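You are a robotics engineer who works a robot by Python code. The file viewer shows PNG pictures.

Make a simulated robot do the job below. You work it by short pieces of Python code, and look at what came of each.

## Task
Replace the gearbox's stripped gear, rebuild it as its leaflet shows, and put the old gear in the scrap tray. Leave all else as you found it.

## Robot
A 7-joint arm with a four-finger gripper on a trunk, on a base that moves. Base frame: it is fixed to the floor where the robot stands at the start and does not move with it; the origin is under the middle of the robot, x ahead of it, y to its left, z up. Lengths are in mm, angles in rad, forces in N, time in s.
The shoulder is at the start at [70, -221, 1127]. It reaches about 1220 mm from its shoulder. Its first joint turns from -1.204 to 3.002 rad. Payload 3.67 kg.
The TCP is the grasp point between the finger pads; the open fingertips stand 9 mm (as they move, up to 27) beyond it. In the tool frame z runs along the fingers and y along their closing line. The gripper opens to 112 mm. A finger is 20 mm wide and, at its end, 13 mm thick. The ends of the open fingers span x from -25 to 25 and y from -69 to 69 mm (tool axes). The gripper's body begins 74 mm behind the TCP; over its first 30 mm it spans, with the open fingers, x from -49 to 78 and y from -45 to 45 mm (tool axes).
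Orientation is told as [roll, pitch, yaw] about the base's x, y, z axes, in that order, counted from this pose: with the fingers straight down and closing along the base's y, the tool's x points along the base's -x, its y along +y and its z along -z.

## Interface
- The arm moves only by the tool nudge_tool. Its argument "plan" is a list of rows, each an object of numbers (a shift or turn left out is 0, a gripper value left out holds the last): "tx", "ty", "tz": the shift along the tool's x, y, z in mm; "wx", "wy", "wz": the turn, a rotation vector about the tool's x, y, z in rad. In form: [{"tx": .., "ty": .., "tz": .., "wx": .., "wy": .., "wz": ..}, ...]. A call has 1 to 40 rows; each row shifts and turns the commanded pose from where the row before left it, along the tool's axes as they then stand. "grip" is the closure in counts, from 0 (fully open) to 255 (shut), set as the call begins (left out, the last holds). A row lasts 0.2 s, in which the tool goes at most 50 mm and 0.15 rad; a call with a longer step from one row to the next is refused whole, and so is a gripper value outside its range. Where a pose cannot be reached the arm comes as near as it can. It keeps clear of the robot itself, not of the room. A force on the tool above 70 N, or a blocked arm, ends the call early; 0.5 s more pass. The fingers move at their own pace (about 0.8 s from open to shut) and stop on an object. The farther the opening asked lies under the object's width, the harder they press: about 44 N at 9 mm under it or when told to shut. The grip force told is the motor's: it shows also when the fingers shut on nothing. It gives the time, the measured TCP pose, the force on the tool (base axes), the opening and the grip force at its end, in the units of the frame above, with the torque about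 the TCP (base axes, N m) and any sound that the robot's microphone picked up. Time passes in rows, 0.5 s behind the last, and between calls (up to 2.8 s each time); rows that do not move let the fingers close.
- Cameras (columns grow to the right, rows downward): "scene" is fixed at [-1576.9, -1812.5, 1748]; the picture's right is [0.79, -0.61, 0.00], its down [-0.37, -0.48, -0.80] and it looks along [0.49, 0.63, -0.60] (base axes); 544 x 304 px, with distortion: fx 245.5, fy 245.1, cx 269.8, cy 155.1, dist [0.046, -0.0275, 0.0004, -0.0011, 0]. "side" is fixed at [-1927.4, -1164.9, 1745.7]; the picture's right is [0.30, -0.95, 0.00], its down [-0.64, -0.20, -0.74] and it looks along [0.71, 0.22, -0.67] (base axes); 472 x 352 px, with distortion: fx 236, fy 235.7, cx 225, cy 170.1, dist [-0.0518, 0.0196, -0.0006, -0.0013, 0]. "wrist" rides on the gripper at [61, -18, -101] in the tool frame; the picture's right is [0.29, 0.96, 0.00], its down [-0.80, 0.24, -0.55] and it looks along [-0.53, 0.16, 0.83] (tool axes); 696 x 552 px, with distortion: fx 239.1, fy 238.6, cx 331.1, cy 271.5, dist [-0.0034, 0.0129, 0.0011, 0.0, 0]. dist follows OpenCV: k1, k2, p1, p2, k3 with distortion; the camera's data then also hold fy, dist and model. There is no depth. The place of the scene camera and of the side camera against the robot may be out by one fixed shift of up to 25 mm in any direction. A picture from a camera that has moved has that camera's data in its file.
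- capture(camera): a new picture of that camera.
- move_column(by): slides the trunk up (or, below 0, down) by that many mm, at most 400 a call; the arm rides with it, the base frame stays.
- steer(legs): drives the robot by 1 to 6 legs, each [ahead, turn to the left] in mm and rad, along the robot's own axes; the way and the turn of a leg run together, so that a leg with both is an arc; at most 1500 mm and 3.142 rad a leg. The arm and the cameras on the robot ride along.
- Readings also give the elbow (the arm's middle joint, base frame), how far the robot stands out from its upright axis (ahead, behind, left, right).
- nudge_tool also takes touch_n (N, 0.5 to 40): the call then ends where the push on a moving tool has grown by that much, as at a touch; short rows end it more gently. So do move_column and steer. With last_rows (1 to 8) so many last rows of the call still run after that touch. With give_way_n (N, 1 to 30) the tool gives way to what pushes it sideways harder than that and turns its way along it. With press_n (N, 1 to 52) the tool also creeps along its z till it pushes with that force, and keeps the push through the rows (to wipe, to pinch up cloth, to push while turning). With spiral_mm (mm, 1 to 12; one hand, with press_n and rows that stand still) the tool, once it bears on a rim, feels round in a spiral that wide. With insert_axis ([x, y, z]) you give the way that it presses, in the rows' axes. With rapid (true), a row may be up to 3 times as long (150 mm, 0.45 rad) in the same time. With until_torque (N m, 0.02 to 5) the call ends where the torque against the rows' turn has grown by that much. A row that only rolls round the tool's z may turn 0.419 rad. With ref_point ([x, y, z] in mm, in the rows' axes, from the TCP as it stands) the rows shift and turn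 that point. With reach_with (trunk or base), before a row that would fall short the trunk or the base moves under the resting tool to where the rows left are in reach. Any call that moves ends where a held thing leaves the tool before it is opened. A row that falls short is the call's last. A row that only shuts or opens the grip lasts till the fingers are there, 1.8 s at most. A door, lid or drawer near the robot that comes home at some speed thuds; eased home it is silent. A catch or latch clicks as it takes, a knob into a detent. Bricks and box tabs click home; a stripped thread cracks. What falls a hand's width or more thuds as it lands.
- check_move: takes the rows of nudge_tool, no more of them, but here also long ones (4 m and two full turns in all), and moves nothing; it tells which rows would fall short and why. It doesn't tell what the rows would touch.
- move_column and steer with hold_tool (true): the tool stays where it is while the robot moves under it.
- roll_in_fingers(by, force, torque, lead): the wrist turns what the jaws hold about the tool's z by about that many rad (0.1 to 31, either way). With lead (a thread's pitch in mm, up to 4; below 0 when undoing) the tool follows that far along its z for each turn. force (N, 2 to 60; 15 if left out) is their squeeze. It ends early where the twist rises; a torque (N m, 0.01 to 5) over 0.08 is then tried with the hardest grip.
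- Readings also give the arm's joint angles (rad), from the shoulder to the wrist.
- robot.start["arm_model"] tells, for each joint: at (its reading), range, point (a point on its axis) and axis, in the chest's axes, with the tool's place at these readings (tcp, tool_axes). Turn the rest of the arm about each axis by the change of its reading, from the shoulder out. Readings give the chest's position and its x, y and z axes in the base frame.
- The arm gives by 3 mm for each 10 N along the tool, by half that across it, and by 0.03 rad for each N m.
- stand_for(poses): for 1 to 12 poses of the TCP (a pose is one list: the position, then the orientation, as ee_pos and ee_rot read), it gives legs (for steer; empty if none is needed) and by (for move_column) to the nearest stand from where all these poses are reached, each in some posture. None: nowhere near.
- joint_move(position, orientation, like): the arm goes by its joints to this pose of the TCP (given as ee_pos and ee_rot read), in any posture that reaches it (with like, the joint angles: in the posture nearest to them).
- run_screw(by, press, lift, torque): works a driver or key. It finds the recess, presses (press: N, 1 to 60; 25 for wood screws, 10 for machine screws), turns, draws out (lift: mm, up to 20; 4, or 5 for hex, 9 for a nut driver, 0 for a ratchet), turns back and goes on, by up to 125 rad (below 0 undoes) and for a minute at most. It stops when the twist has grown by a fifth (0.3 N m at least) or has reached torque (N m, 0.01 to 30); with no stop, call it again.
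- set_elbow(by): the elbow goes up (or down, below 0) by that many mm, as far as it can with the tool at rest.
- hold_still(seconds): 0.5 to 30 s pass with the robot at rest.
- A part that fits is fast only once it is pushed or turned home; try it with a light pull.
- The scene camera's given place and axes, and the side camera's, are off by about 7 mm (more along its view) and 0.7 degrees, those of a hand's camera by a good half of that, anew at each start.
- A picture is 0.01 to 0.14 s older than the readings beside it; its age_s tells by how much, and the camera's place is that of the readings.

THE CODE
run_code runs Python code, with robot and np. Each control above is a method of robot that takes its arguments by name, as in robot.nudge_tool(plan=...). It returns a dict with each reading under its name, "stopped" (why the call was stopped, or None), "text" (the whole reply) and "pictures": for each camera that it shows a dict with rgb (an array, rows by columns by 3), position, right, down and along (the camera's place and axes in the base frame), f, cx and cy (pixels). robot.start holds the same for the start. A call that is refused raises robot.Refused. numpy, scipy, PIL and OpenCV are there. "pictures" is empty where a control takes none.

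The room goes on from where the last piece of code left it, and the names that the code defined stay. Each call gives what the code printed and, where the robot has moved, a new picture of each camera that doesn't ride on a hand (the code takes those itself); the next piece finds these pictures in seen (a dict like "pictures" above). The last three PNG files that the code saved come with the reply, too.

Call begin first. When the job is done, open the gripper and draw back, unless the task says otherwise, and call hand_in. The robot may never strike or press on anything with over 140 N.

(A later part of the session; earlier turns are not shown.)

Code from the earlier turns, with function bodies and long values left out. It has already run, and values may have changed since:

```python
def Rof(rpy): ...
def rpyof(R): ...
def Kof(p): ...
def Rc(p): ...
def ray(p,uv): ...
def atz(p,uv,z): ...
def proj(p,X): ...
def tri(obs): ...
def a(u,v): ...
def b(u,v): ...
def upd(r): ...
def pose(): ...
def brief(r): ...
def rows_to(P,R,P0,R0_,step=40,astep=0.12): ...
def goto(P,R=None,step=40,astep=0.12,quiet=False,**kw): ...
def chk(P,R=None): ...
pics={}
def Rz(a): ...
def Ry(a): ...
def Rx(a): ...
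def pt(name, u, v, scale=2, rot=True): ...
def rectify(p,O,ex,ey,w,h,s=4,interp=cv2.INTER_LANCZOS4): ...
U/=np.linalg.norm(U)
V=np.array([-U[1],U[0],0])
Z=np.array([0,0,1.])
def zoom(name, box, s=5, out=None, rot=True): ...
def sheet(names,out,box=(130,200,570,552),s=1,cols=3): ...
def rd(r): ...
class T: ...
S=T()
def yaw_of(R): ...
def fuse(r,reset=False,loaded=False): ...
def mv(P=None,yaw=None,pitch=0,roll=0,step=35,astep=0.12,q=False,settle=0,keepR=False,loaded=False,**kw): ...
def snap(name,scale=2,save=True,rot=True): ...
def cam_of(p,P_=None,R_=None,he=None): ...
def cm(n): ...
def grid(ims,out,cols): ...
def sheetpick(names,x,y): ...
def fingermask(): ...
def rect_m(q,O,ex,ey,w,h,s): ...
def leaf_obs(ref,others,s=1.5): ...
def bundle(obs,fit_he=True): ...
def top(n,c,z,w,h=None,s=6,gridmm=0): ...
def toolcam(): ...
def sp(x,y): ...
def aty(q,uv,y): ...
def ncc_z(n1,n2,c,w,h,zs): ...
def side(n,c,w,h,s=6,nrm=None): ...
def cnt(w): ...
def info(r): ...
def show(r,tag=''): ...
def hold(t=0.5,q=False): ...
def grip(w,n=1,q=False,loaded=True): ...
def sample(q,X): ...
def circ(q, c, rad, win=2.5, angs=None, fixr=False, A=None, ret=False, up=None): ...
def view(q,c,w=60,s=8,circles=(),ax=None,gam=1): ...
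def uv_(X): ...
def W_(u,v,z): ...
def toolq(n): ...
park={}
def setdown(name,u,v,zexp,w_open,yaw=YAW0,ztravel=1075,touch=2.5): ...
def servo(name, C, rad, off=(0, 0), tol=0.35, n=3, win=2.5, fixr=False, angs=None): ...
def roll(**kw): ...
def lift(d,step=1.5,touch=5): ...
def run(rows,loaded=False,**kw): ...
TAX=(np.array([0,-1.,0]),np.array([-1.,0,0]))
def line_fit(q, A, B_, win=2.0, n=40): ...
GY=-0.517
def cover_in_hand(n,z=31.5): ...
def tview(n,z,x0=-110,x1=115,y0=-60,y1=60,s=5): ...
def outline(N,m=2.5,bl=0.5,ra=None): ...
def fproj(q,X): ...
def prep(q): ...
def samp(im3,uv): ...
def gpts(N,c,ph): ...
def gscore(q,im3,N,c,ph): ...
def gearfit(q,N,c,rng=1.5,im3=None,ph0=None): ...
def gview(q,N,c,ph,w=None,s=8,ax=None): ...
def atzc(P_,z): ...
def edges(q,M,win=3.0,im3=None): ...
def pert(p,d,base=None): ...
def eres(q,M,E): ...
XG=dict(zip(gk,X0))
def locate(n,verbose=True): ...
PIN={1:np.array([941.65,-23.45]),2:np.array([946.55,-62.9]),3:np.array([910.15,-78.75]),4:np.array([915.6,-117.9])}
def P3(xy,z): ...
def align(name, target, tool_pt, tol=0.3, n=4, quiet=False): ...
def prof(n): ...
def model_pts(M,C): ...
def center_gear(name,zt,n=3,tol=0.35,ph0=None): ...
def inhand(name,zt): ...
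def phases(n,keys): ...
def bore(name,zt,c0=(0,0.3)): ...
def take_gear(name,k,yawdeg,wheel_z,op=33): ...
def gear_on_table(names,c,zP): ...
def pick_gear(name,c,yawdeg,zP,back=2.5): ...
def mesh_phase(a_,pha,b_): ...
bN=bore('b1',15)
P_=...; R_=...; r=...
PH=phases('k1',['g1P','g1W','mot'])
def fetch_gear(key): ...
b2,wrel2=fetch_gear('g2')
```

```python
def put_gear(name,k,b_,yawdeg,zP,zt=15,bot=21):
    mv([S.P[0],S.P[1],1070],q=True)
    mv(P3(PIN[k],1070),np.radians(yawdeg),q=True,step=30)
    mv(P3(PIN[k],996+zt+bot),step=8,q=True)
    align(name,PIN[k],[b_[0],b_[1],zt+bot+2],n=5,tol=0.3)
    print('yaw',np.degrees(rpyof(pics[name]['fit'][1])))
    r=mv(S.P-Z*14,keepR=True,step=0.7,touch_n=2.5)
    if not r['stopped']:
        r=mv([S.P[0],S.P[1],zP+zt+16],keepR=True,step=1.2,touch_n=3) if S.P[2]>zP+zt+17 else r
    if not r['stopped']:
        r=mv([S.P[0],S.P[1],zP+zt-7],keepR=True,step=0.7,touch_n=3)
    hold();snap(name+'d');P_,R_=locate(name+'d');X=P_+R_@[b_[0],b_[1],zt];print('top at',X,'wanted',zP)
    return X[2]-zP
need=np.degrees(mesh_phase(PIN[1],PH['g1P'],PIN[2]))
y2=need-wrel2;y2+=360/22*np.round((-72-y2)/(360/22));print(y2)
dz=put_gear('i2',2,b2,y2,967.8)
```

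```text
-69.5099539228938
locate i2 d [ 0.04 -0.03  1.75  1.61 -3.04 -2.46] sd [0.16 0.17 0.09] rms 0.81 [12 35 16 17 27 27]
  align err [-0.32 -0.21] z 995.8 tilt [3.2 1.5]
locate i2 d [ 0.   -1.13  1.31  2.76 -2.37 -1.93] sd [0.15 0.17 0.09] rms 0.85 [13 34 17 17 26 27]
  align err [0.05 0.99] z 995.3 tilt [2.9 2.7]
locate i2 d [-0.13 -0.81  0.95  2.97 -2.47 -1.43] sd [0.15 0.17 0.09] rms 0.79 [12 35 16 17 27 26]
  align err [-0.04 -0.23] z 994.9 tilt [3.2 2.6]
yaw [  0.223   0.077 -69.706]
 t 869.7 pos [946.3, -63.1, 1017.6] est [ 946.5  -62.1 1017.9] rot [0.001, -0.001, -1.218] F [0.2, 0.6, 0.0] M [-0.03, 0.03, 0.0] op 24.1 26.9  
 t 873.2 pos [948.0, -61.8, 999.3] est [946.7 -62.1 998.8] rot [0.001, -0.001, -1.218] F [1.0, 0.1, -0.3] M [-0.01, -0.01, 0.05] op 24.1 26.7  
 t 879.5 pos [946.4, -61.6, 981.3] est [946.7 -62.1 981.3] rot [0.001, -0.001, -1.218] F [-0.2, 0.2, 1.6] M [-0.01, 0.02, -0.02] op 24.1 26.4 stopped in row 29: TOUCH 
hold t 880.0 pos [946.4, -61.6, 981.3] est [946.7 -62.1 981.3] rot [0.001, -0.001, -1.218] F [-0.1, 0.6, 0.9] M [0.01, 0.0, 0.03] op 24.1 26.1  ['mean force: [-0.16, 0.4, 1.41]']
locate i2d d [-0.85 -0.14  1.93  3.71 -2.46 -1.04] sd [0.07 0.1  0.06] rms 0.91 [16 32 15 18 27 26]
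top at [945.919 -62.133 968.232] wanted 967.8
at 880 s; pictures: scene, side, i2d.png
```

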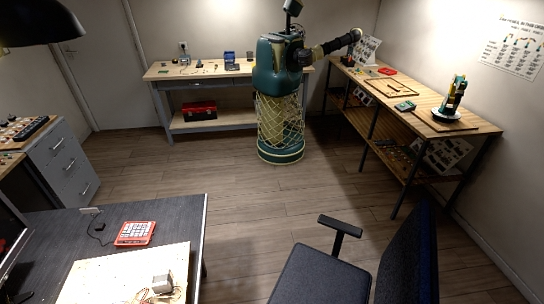

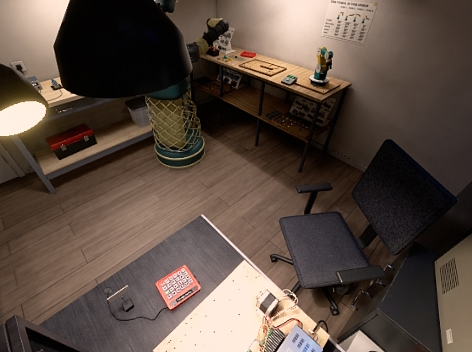

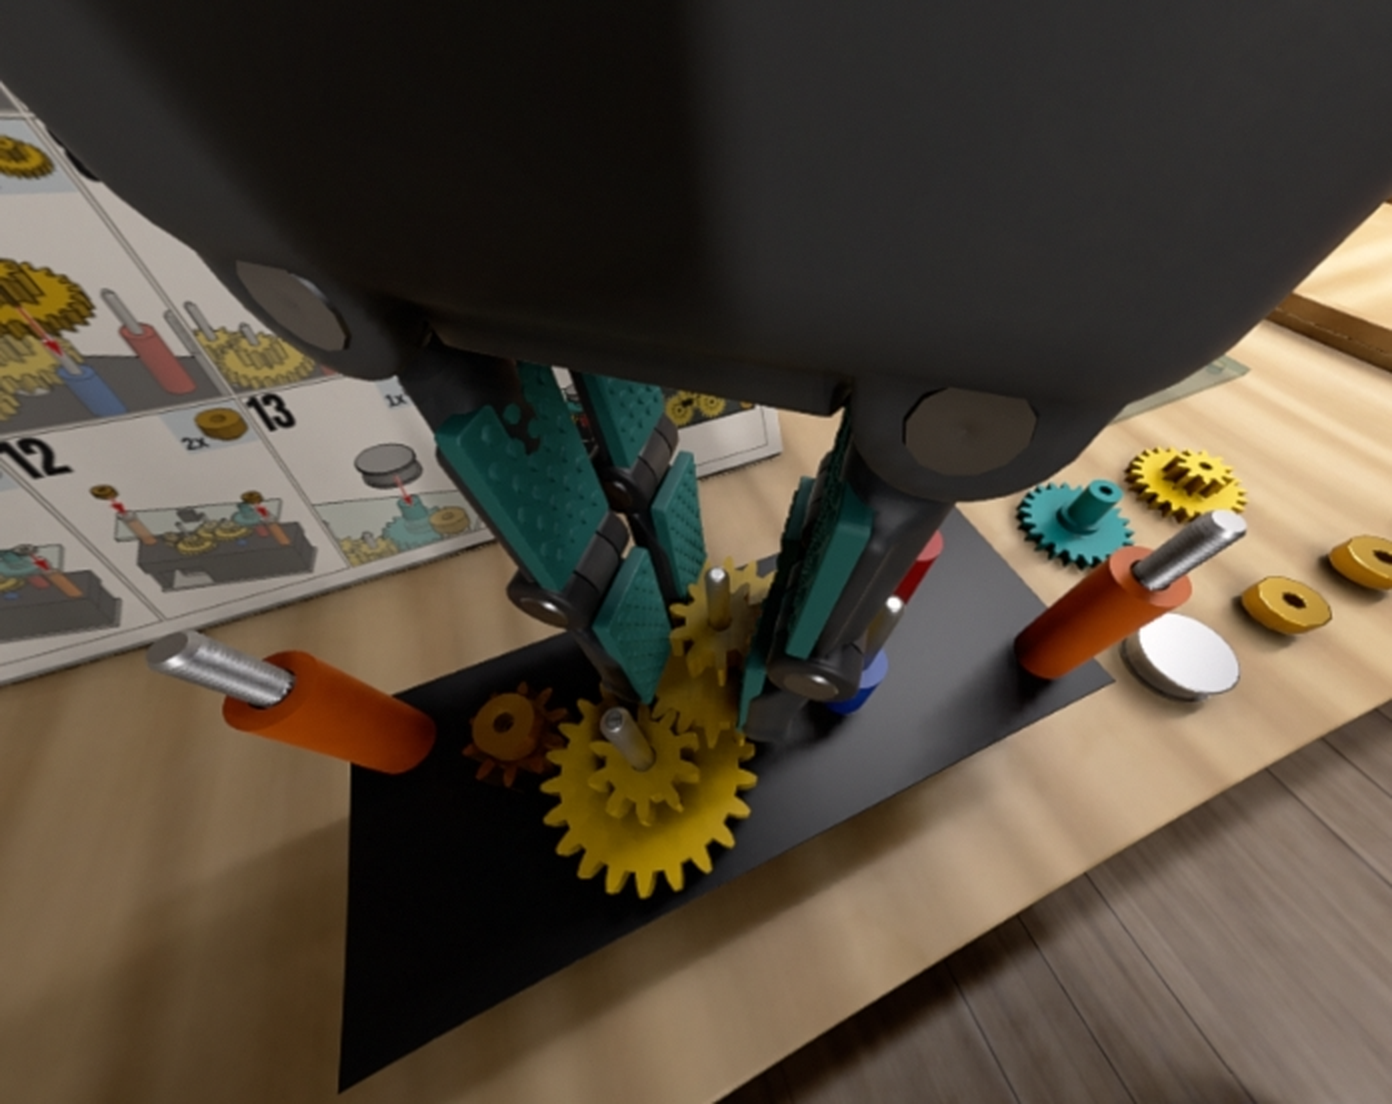

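```python
grip(32,2)
lift(42,step=4,touch=3)
mv(P3(PIN[2],1050),q=True)
mv(P3(PIN[2],1050)+V*25,GY,q=True);hold(q=True)
snap('k2',save=False);locate('k2')
PH=phases('k2',['g2P','g2W','g1P','g1W','mot'])
grid([view(cm('k2'),P3((PIN[1]+PIN[2])/2,956),120,7,gam=0.7)],'sh.png',1)
b3,wrel3=fetch_gear('g3')
need=np.degrees(mesh_phase(PIN[2],PH['g2P'],PIN[3]))
y3=need-wrel3;y3+=360/22*np.round((-66-y3)/(360/22));print(need,y3)
```

```text
grip t 881.1 pos [946.1, -61.7, 981.6] est [946.7 -62.1 981.3] rot [0.001, -0.001, -1.218] F [0.0, -0.4, -0.6] M [0.03, 0.01, 0.02] op 31.5 0.0  ['mean force: [-0.17, 0.15, 0.39]']
 t 883.8 pos [946.9, -62.6, 1022.7] est [ 946.7  -62.2 1023.2] rot [0.001, -0.001, -1.218] F [-0.5, -0.1, 0.5] M [-0.01, -0.01, -0.01] op 31.5 0.1  
locate k2 d [-1.05 -0.29  0.93  2.67 -2.82 -1.26] sd [0.2 0.2 0.1] rms 0.76 [27 48 16 16 27 25]
   g2P [946.09 -62.18 967.83] 20.3 0.75
   g2W [946.09 -62.3  955.97] 7.1 0.82
   g1P [941.57 -23.51 956.86] 23.8 0.79
   g1W [941.41 -23.48 945.  ] 14.1 0.68
   mot [978.25  -7.81 946.44] 24.4 0.64
g3_t P [ 809.18 -336.63  883.  ] 29.5 0.63 W [ 809.22 -336.74  871.2 ] 3.2 0.65
grip yaw -60.518031966876976 wrel 14.727900000000005 14.610214632601345
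  gear in tool [ 0.63  0.45 44.87] 17.3 0.37
  gear in tool [ 0.18 -0.81 44.87] 17.1 0.41
 t 897.2 pos [808.6, -336.4, 901.6] est [ 809.2 -336.5  902.9] rot [0.001, -0.004, -1.057] F [0.1, -0.6, 0.7] M [-0.06, 0.01, -0.02] op 32.4 0.0  
 t 899.6 pos [808.7, -335.7, 895.1] est [ 809.2 -336.5  895.1] rot [0.001, -0.004, -1.057] F [-0.1, -0.3, 1.9] M [0.01, 0.04, 0.02] op 32.4 0.0 stopped in row 10: TOUCH 
hold t 900.2 pos [811.2, -336.2, 894.7] est [ 809.2 -336.5  895.1] rot [0.001, -0.004, -1.057] F [-0.3, -0.2, 0.5] M [0.01, 0.03, 0.03] op 32.4 0.0  ['mean force: [-0.02, -0.17, 2.05]']
  gear in tool [-1.43 -1.15 15.  ] 18.0 0.4
  gear in tool [-0.19  0.33 15.  ] 18.2 0.48
  in hand P [-0.19  0.33 15.  ] 18.2 0.48  W [ 0.05 -0.97 26.8 ] 4.6 0.16
grip t 904.0 pos [809.3, -337.9, 897.7] est [ 808.9 -338.1  897.6] rot [0.0, -0.002, -1.058] F [-0.6, 0.7, 1.0] M [-0.01, 0.03, -0.03] op 24.5 26.0  ['mean force: [-0.03, 0.34, 0.41]']
hold t 904.5 pos [809.3, -337.9, 897.7] est [ 808.9 -338.1  897.6] rot [0.0, -0.002, -1.058] F [0.0, -0.4, 1.6] M [0.01, 0.03, 0.02] op 24.5 26.3  ['mean force: [0.05, 0.3, 1.23]']
  bore [ 0.14  0.11 15.  ] 3.22 72
 t 906.6 pos [809.2, -338.4, 905.4] est [ 808.9 -338.1  905.6] rot [0.0, -0.002, -1.058] F [0.5, 0.4, 0.4] M [0.04, 0.04, -0.02] op 24.5 25.8  
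 t 908.6 pos [808.8, -337.7, 945.2] est [ 808.9 -338.1  945.5] rot [0.0, -0.002, -1.058] F [0.6, 0.7, 0.0] M [0.01, 0.01, -0.02] op 24.5 26.6  
  bore [ 0.11  0.08 15.  ] 3.21 72
  in hand P [ 0.06  0.28 15.  ] 17.1 0.38  W [ 0.58  2.19 26.8 ] 5.7 0.09
0.4551832347463044 -63.3636258561628
at 909 s; pictures: scene, side, sh.png, g3p_d.png
```

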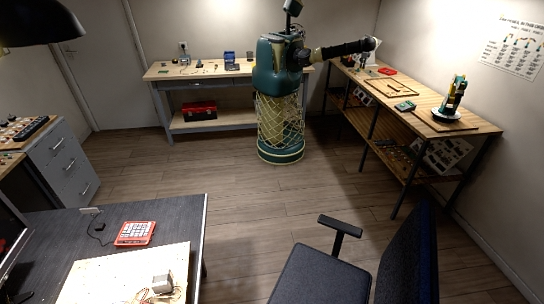

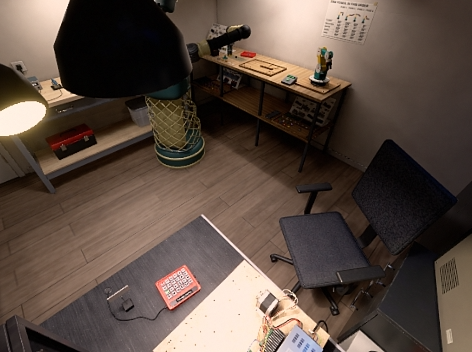

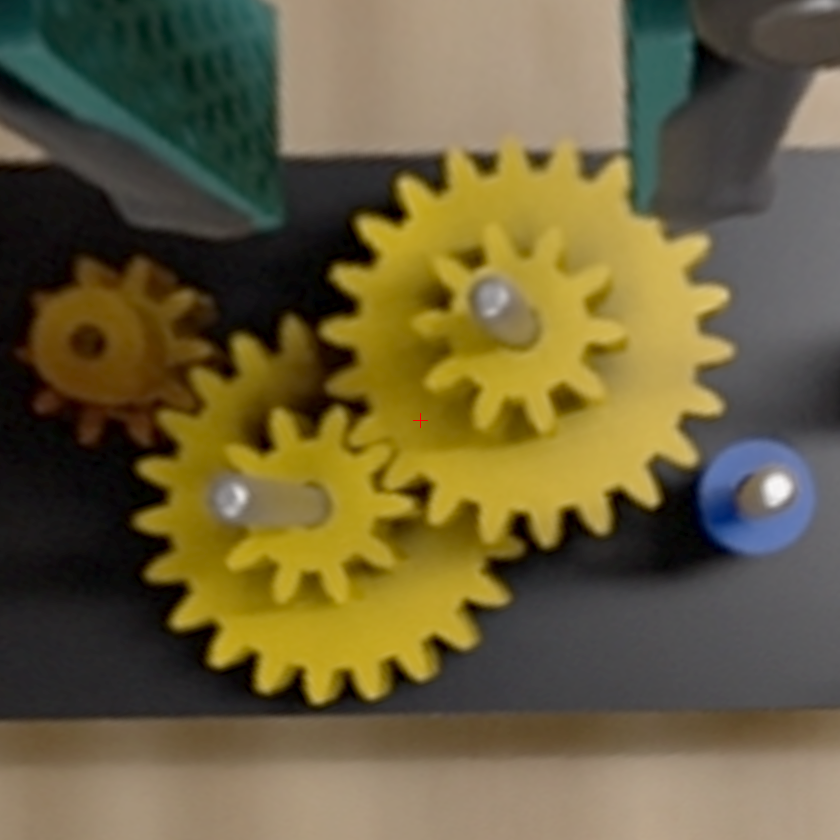

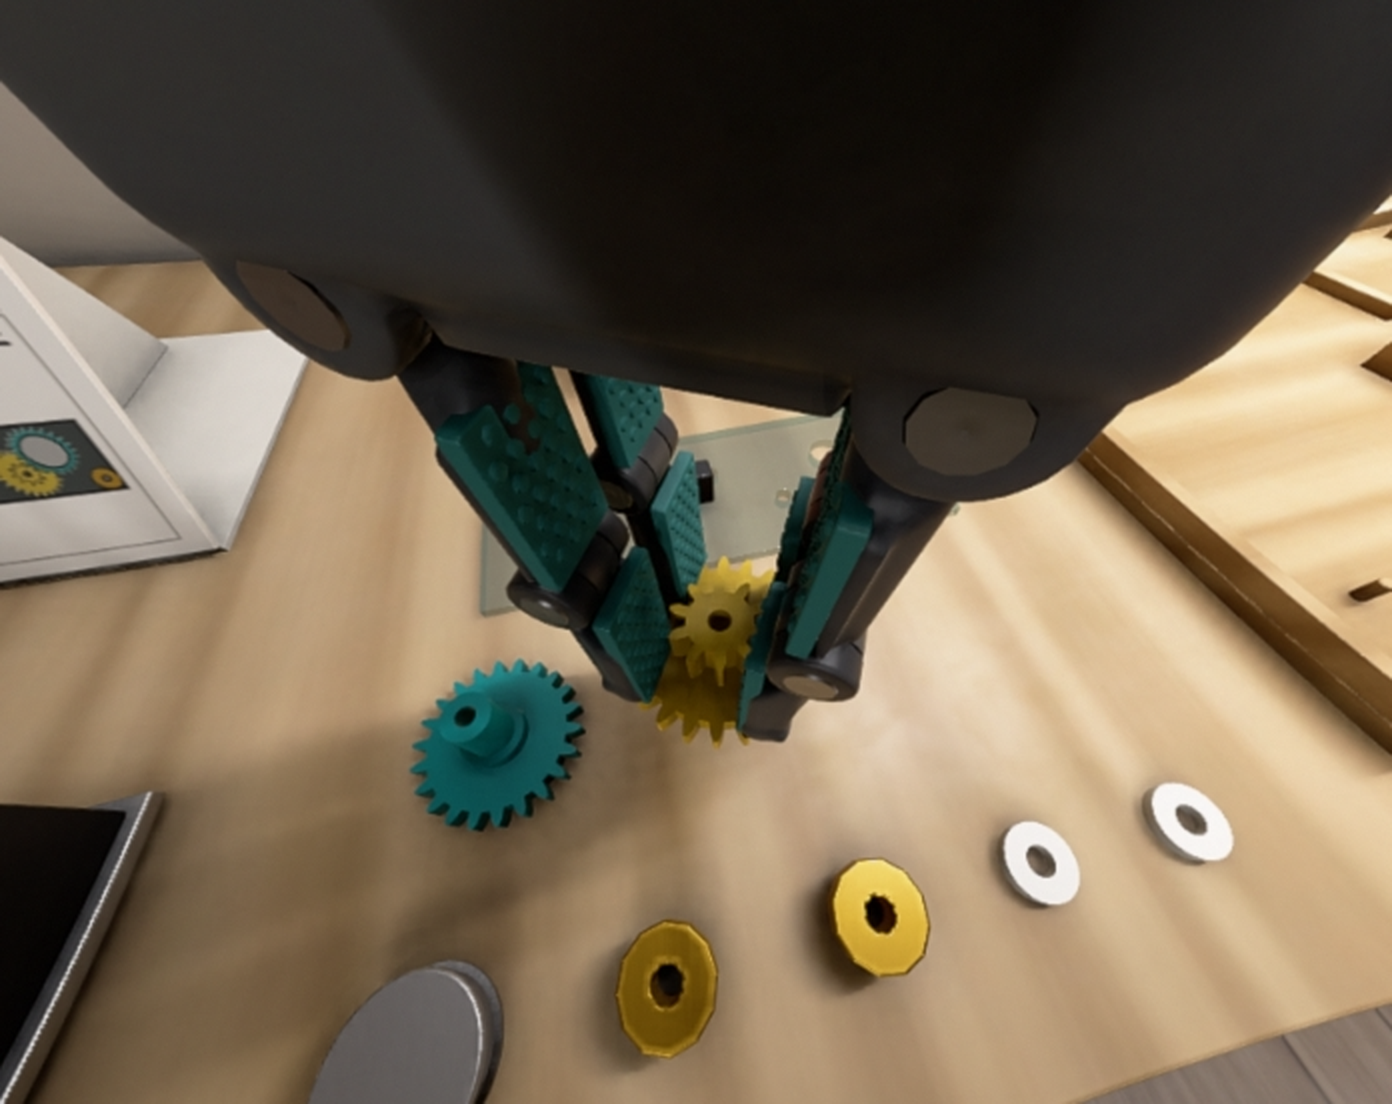

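```python
dz=put_gear('i3',3,b3,y3,978.9)
```

```text
locate i3 d [-0.2   1.26  1.12  0.31  0.71  2.41] sd [0.17 0.27 0.14] rms 0.94 [17  0  8 17 26 27]
  align err [ 0.28 -1.55] z 995.2 tilt [-1.   0.7]
locate i3 d [-0.87  1.19  1.73  0.16  0.35  2.11] sd [0.16 0.27 0.15] rms 0.91 [16  0  9 17 26 28]
  align err [ 0.64 -0.24] z 995.8 tilt [-0.8  1. ]
locate i3 d [-1.09  0.84  1.14  0.09  0.01  2.18] sd [0.16 0.27 0.15] rms 0.95 [17  0  8 17 26 28]
  align err [0.36 0.05] z 995.3 tilt [-0.4  0.9]
locate i3 d [-0.09  0.63  1.41  0.02 -0.02  1.69] sd [0.16 0.27 0.15] rms 0.89 [17  0  8 17 26 28]
  align err [-0.95  0.16] z 995.5 tilt [-0.6  1.2]
locate i3 d [-0.23 -0.09  1.22 -0.82 -0.58  1.99] sd [0.16 0.27 0.15] rms 0.92 [17  0  8 17 26 27]
  align err [0.06 0.91] z 995.4 tilt [0.1 0.8]
yaw [  0.023   0.038 -63.165]
 t 924.0 pos [910.5, -80.2, 1019.2] est [ 910.3  -79.8 1018.3] rot [0.002, 0.004, -1.105] F [-0.4, 0.6, 0.2] M [0.03, -0.03, 0.0] op 24.5 25.6  
 t 925.8 pos [910.3, -80.0, 1009.2] est [ 910.3  -79.8 1009.8] rot [0.0, 0.004, -1.105] F [0.7, 0.4, 0.2] M [0.0, -0.01, 0.0] op 24.5 26.5  
 t 932.0 pos [909.1, -80.1, 992.7] est [910.3 -79.8 992.7] rot [0.002, 0.004, -1.105] F [0.0, -0.1, 0.3] M [0.01, -0.02, 0.0] op 24.5 26.2 stopped in row 28: TOUCH 
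hold t 932.5 pos [909.1, -80.1, 992.7] est [910.3 -79.8 992.7] rot [0.002, 0.004, -1.105] F [0.3, 0.2, 1.1] M [0.02, 0.01, 0.01] op 24.5 26.2  ['mean force: [-0.13, 0.16, 1.08]']
locate i3d d [-0.38 -0.08  1.34  0.16 -0.36  2.36] sd [0.1  0.2  0.12] rms 0.97 [21  0  7 17 22 27]
top at [909.955 -79.717 979.042] wanted 978.9
at 932 s; pictures: scene, side, i3d.png
```

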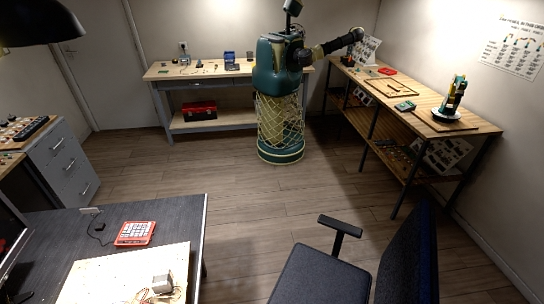

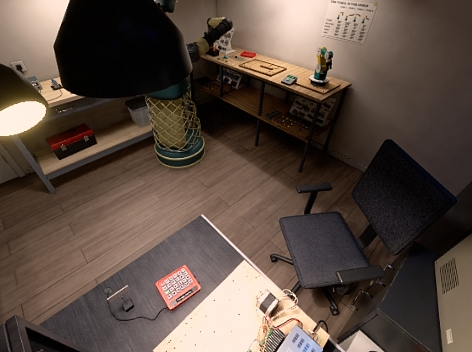

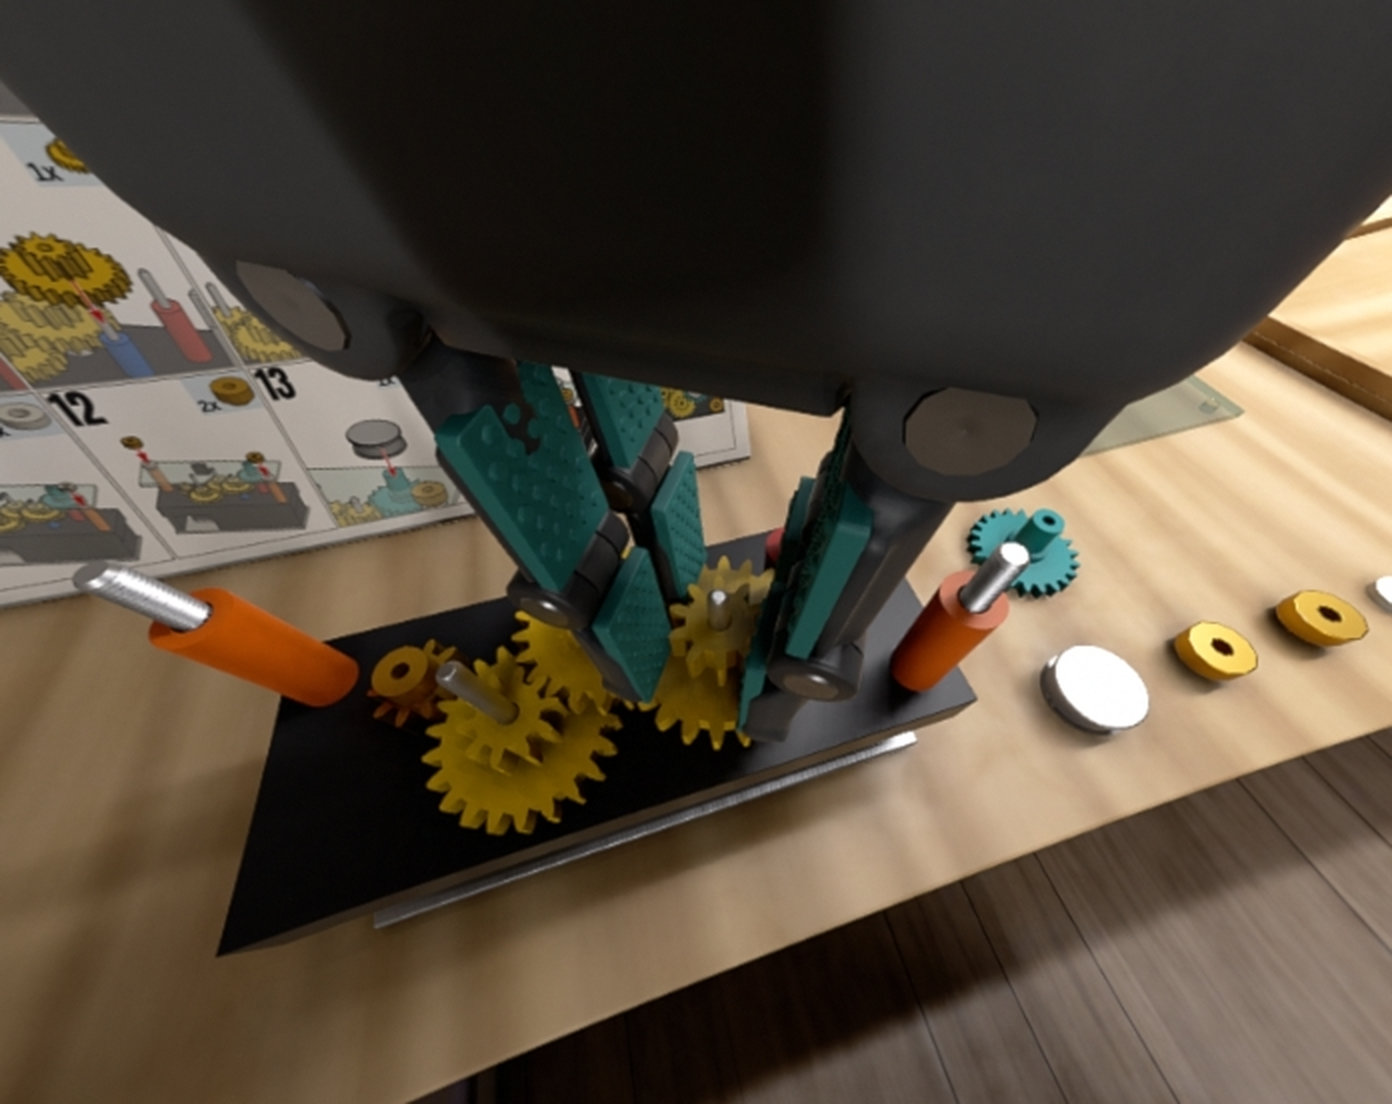

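```python
grip(32,2)
lift(35,step=4,touch=3)
mv(P3(PIN[3],1050),q=True)
mv(P3(PIN[3],1050)+V*50+U*10,GY,q=True);hold(q=True)
snap('k3',save=False);locate('k3')
PH=phases('k3',['g3P','g3W','g2P','g2W','g1P','g1W','mot'])
ims=[view(cm('k3'),P3((PIN[3]+PIN[2])/2,967),120,6,gam=0.7)]
pk=park['teal']
mv(P3(pk['P'],1050),GY,q=True)
grip(60,q=True,loaded=False)
mv(P3(pk['P'],960),q=True,step=25);hold(q=True);snap('teal_t',save=False)
ct,pht,s_=gearfit(cm('teal_t'),22,P3(pk['P'],871.5),rng=3);print(ct,np.degrees(pht),s_)
ims.append(gview(cm('teal_t'),22,ct,pht,w=80,s=9))
grid(ims,'sh.png',2)
grid([view(cm(n),P3(PIN[4],990),20,16,[2.5]) for n in['t4e','g2a','g1a','k1','k3','g1d','i1b','i1d']],'sh2.png',4)
```

```text
grip t 933.2 pos [909.9, -79.7, 992.6] est [910.3 -79.8 992.7] rot [0.002, 0.003, -1.1] F [-0.3, 0.3, -0.7] M [0.0, 0.0, 0.0] op 31.8 0.2  ['mean force: [-0.18, 0.18, 0.34]']
 t 935.4 pos [910.3, -79.5, 1028.9] est [ 910.3  -79.7 1027.9] rot [0.002, 0.003, -1.1] F [0.1, 0.0, -0.3] M [0.02, -0.05, 0.02] op 32.3 0.1  
locate k3 d [-0.61 -0.16  1.   -0.4  -5.34 -3.06] sd [0.2  0.17 0.14] rms 0.8 [35 45 17 17 25 26]
   g3P [909.54 -79.51 978.93] 26.8 0.81
   g3W [909.45 -79.61 967.24] 0.8 0.9
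   g2P [946.34 -62.19 967.83] 21.1 0.69
   g2W [946.22 -62.26 955.97] 7.5 0.46
   g1P [941.56 -23.36 956.86] 23.9 0.71
   g1W [941.6  -23.28 945.  ] 14.2 0.62
   mot [978.23  -7.62 946.44] 24.4 0.48
[ 853.47  -267.843  871.5  ] 3.935159837144012 0.27044203877449036
at 942 s; pictures: scene, side, sh.png, sh2.png
```

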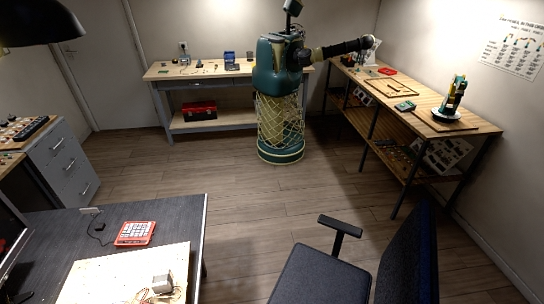

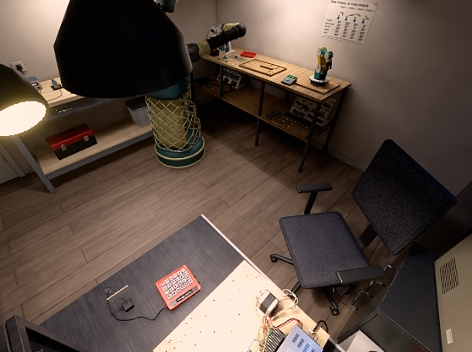

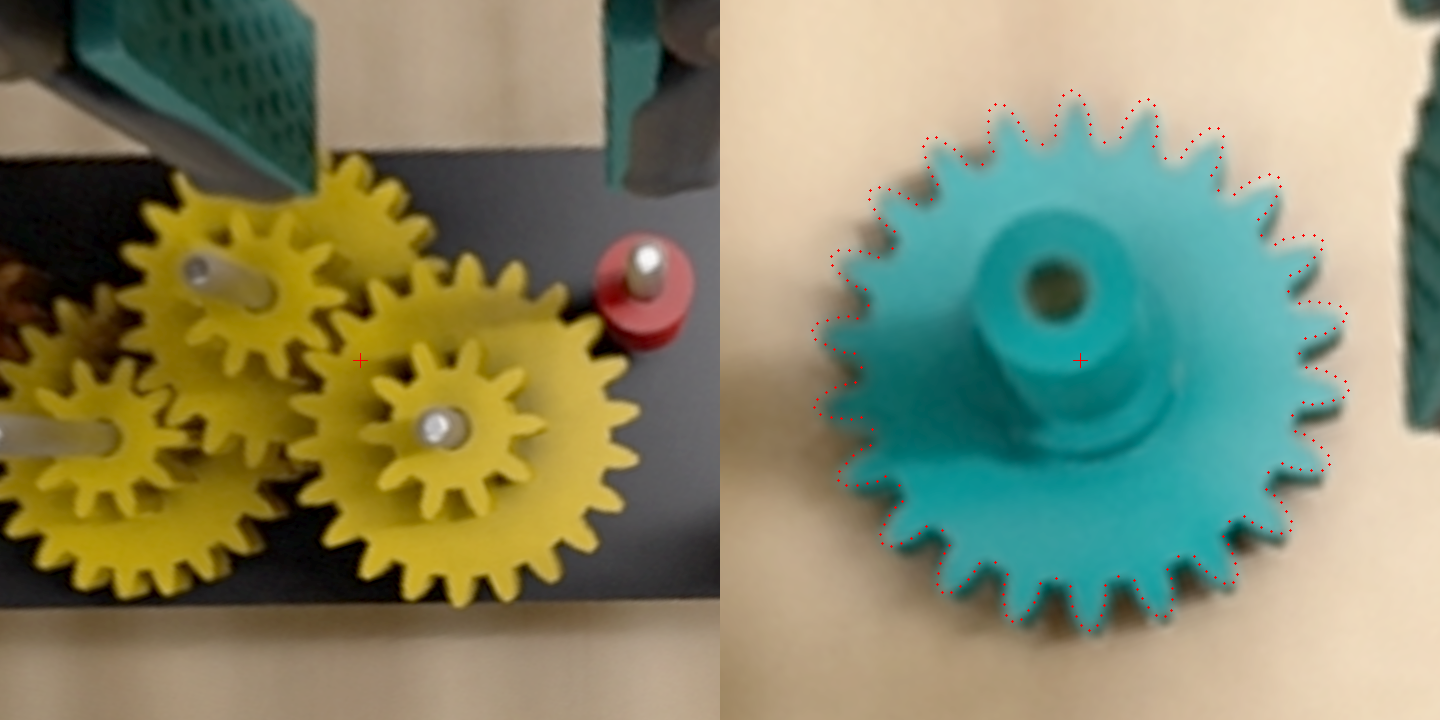

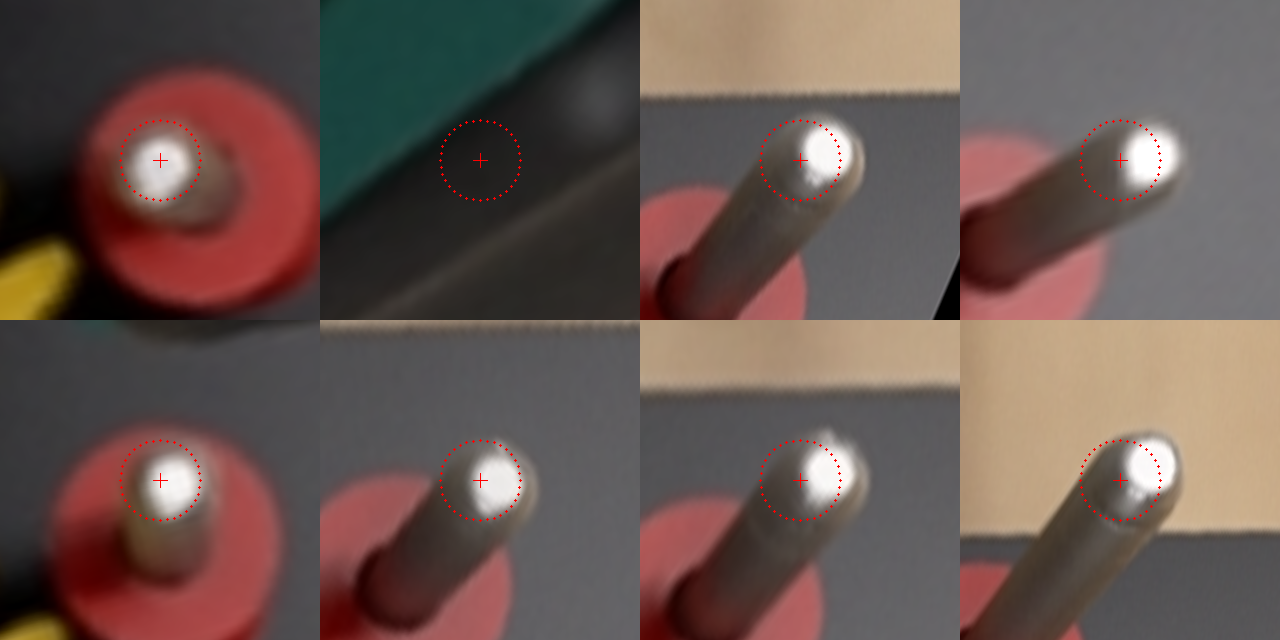

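```python
PIN[4]=np.array([915.15,-118.25])
def tealprep(q):
    im=prep(q);v=(im[...,2]+im[...,1])/2-im[...,0]+0.25*im[...,1]
    return np.repeat(v[...,None],3,2).astype('f4')
for z in(869,871.5): 
    ct,pht,s_=gearfit(cm('teal_t'),22,P3(pk['P'],z),rng=3,im3=tealprep(pics['teal_t']));print(ct,np.degrees(pht),s_)
grip(26,q=True,loaded=False)
mv(P3(pk['P'],930),GY,q=True,step=10)
mv(P3(pk['P'],903.5),step=3,touch_n=3)
def hub(name,zt=10):
    c,r_,k=circ(toolq(name),[0,0.3,zt],3.1,win=2.0);print('  hub bore',c.round(2),round(r_,2),k);return c
for i in range(3):
    hold(q=True);snap('teal_b',save=False);c=hub('teal_b',10.5)
    e=np.array([c[0],c[1]-0.3,0])
    if np.linalg.norm(e)<0.45 or i==2:break
    mv(S.P+S.R@e*0.85,keepR=True,q=True)
print(gearfit(toolq('teal_b'),22,[c[0],c[1],32],im3=tealprep(pics['teal_b'])))
grip(17,2,q=True);grip(4,3);hold()
lift(8,step=1,touch=4);lift(40,step=8,touch=4);hold(q=True)
snap('teal_d')
im3=tealprep(pics['teal_d'])
ph_=np.linspace(0,2*np.pi/22,33)
sc_=[gscore(toolq('teal_d'),im3,22,np.array([0.1,0.2,32]),x) for x in ph_];pt_=ph_[np.argmax(sc_)];print(np.degrees(pt_),max(sc_))
grid([gview(toolq('teal_d'),22,np.array([0.1,0.2,32]),pt_,w=80,s=9,ax=TAX),view(toolq('teal_d'),[0,0,10.5],40,18,[3.1,8],ax=TAX,gam=0.6)],'sh.png',2)
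```

```text
[ 853.176 -267.864  869.   ] 3.6959924487166993 0.7558486461639404
[ 852.53  -267.668  871.5  ] 3.577412997078357 0.743635892868042
 t 946.2 pos [850.8, -267.5, 904.8] est [ 853.  -267.9  903.6] rot [-0.003, -0.002, -0.519] F [0.9, -0.1, 0.4] M [-0.01, 0.0, 0.0] op 26.4 0.1  
  hub bore [-2.05  0.13 10.5 ] 2.92 49
  hub bore [-0.05 -0.02 10.5 ] 3.13 55
(array([ 2.33 , -0.809, 32.   ]), np.float64(0.2737125013877768), np.float64(0.3062072694301605))
grip t 949.6 pos [852.6, -269.2, 905.3] est [ 854.3 -268.9  903.7] rot [-0.002, 0.0, -0.52] F [0.8, -0.5, 1.5] M [-0.01, -0.01, -0.01] op 10.2 25.6  ['mean force: [0.0, -0.02, 0.29]']
hold t 950.1 pos [852.6, -269.2, 905.3] est [ 854.3 -268.9  903.7] rot [-0.002, 0.0, -0.52] F [-0.5, 0.1, 1.7] M [0.02, -0.02, 0.01] op 10.2 25.8  ['mean force: [-0.28, 0.18, 1.34]']
 t 952.0 pos [853.7, -269.4, 912.6] est [ 854.2 -268.9  911.8] rot [-0.003, 0.0, -0.52] F [-0.5, -0.8, -0.1] M [0.0, 0.02, 0.0] op 10.2 25.7  
 t 954.0 pos [854.2, -268.7, 952.2] est [ 854.2 -268.9  951.8] rot [-0.002, 0.0, -0.52] F [-0.4, 0.1, 1.1] M [0.01, -0.03, 0.0] op 10.2 25.4  
2.0454545454545454 0.18754841
at 955 s; pictures: scene, side, teal_d.png, sh.png
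```

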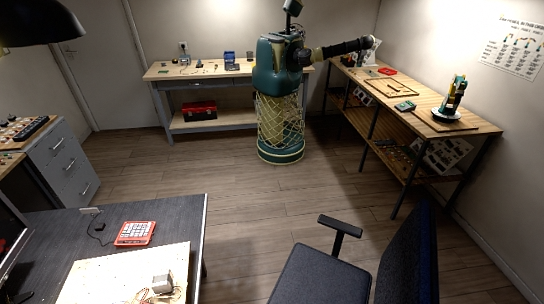

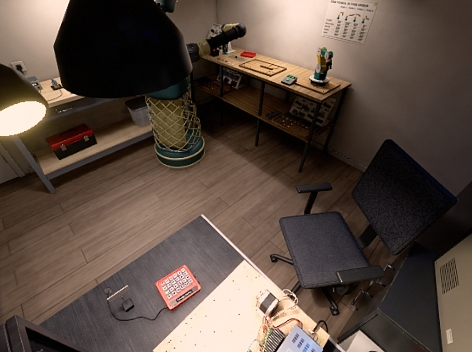

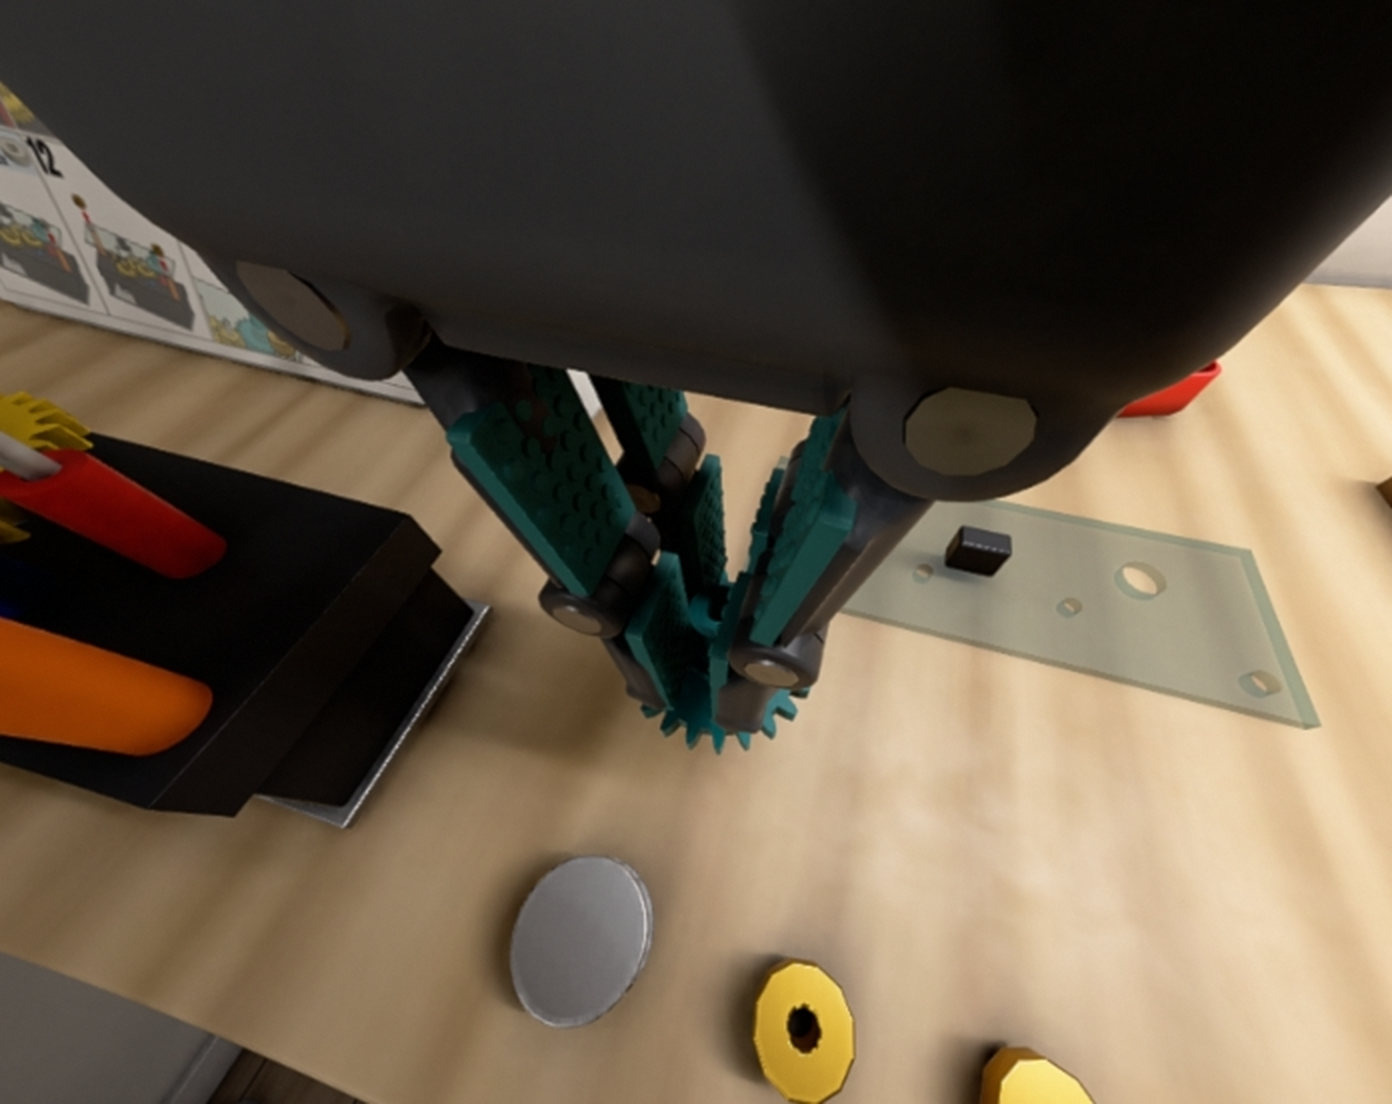

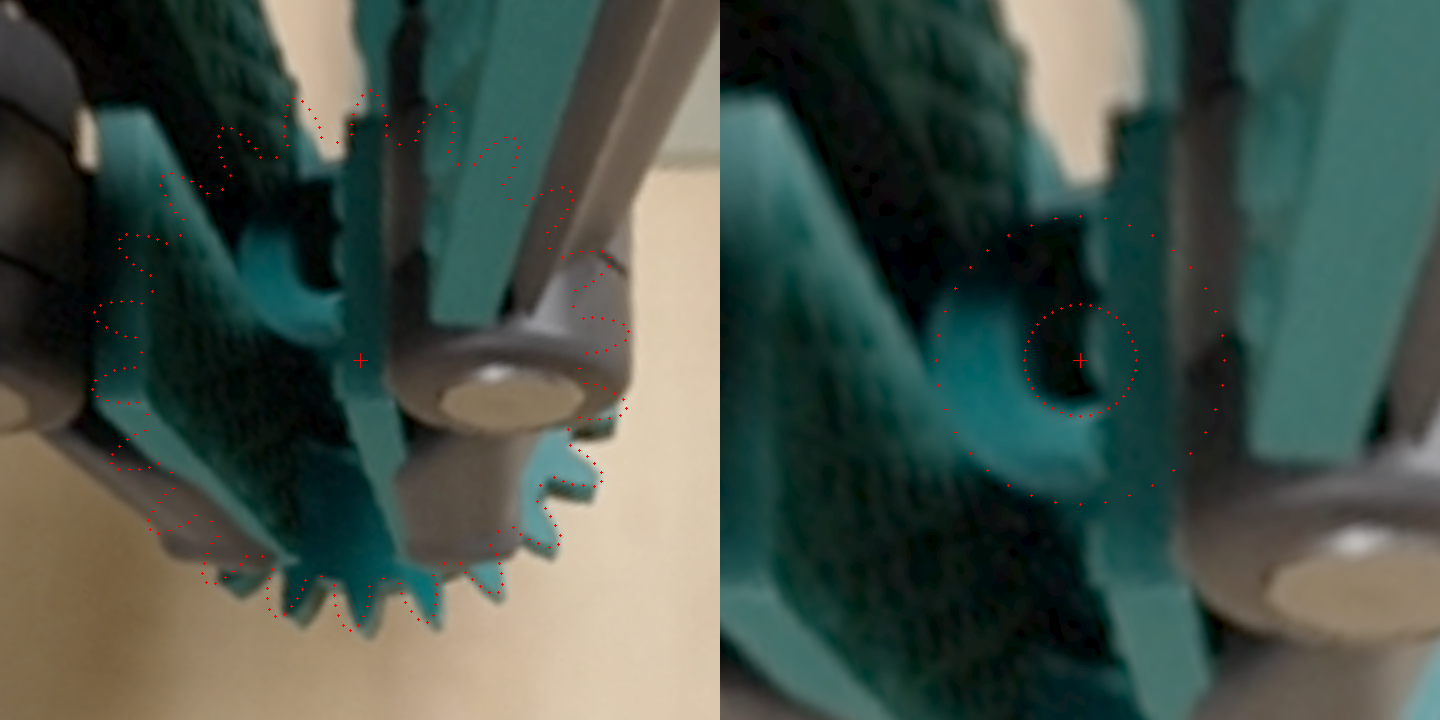

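```python
need=np.degrees(mesh_phase([909.6,-79.4],PH['g3P'],PIN[4]))
y4=need-0.5;y4+=360/22*np.round((-24-y4)/(360/22));print(need,y4)
dz=put_gear('i4',4,[0,0.2],y4,978.5,zt=32.5,bot=9)
```

```text
7.807269481574369 -25.420003245698357
locate i4 d [-1.69  0.97  1.43  0.94 -0.65 -1.41] sd [0.23 0.21 0.25] rms 0.74 [16 50 17 16  0 27]
  align err [ 1.72 -1.31] z 995.3 tilt [0.  1.1]
locate i4 d [-1.19  1.34  1.38  0.9  -0.66 -1.29] sd [0.22 0.2  0.25] rms 0.73 [17 50 18 16  0 26]
  align err [-0.14 -0.71] z 995.4 tilt [0.  1.1]
locate i4 d [-1.29  0.74  1.81  1.03 -1.13 -1.19] sd [0.23 0.2  0.25] rms 0.77 [18 50 18 16  0 27]
  align err [0.18 0.43] z 995.9 tilt [0.2 1.2]
locate i4 d [-0.45  0.92  1.32  0.64 -0.6  -0.98] sd [0.22 0.2  0.24] rms 0.73 [18 50 18 16  0 27]
  align err [-0.81 -0.1 ] z 995.4 tilt [-0.8  1. ]
locate i4 d [-0.87  0.4   1.91  0.3  -0.68 -0.98] sd [0.23 0.21 0.25] rms 0.78 [18 42 18 16  0 26]
  align err [0.35 0.51] z 996.2 tilt [-1.   0.6]
yaw [  0.009   0.065 -25.541]
 t 967.9 pos [915.7, -118.2, 1024.4] est [ 915.6 -119.3 1023.8] rot [-0.001, 0.005, -0.446] F [-0.4, 0.4, -0.4] M [0.01, -0.02, 0.0] op 10.2 25.2  
 t 973.0 pos [914.9, -119.5, 1010.8] est [ 915.6 -119.3 1010.8] rot [-0.001, 0.003, -0.446] F [-0.3, -0.6, 2.1] M [0.0, -0.05, 0.01] op 10.2 25.6 stopped in row 23: TOUCH 
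hold t 973.5 pos [914.9, -119.5, 1010.9] est [ 915.6 -119.3 1010.8] rot [-0.001, 0.003, -0.446] F [0.2, 0.7, 0.9] M [0.0, -0.04, -0.03] op 10.2 25.8  ['mean force: [0.32, 0.08, 0.76]']
locate i4d d [-1.54 -0.    0.96 -0.43 -1.28 -0.64] sd [0.16 0.14 0.21] rms 0.74 [17 47 17 16  0 27]
top at [ 914.159 -119.07   979.262] wanted 978.5
at 974 s; pictures: scene, side, i4d.png
```

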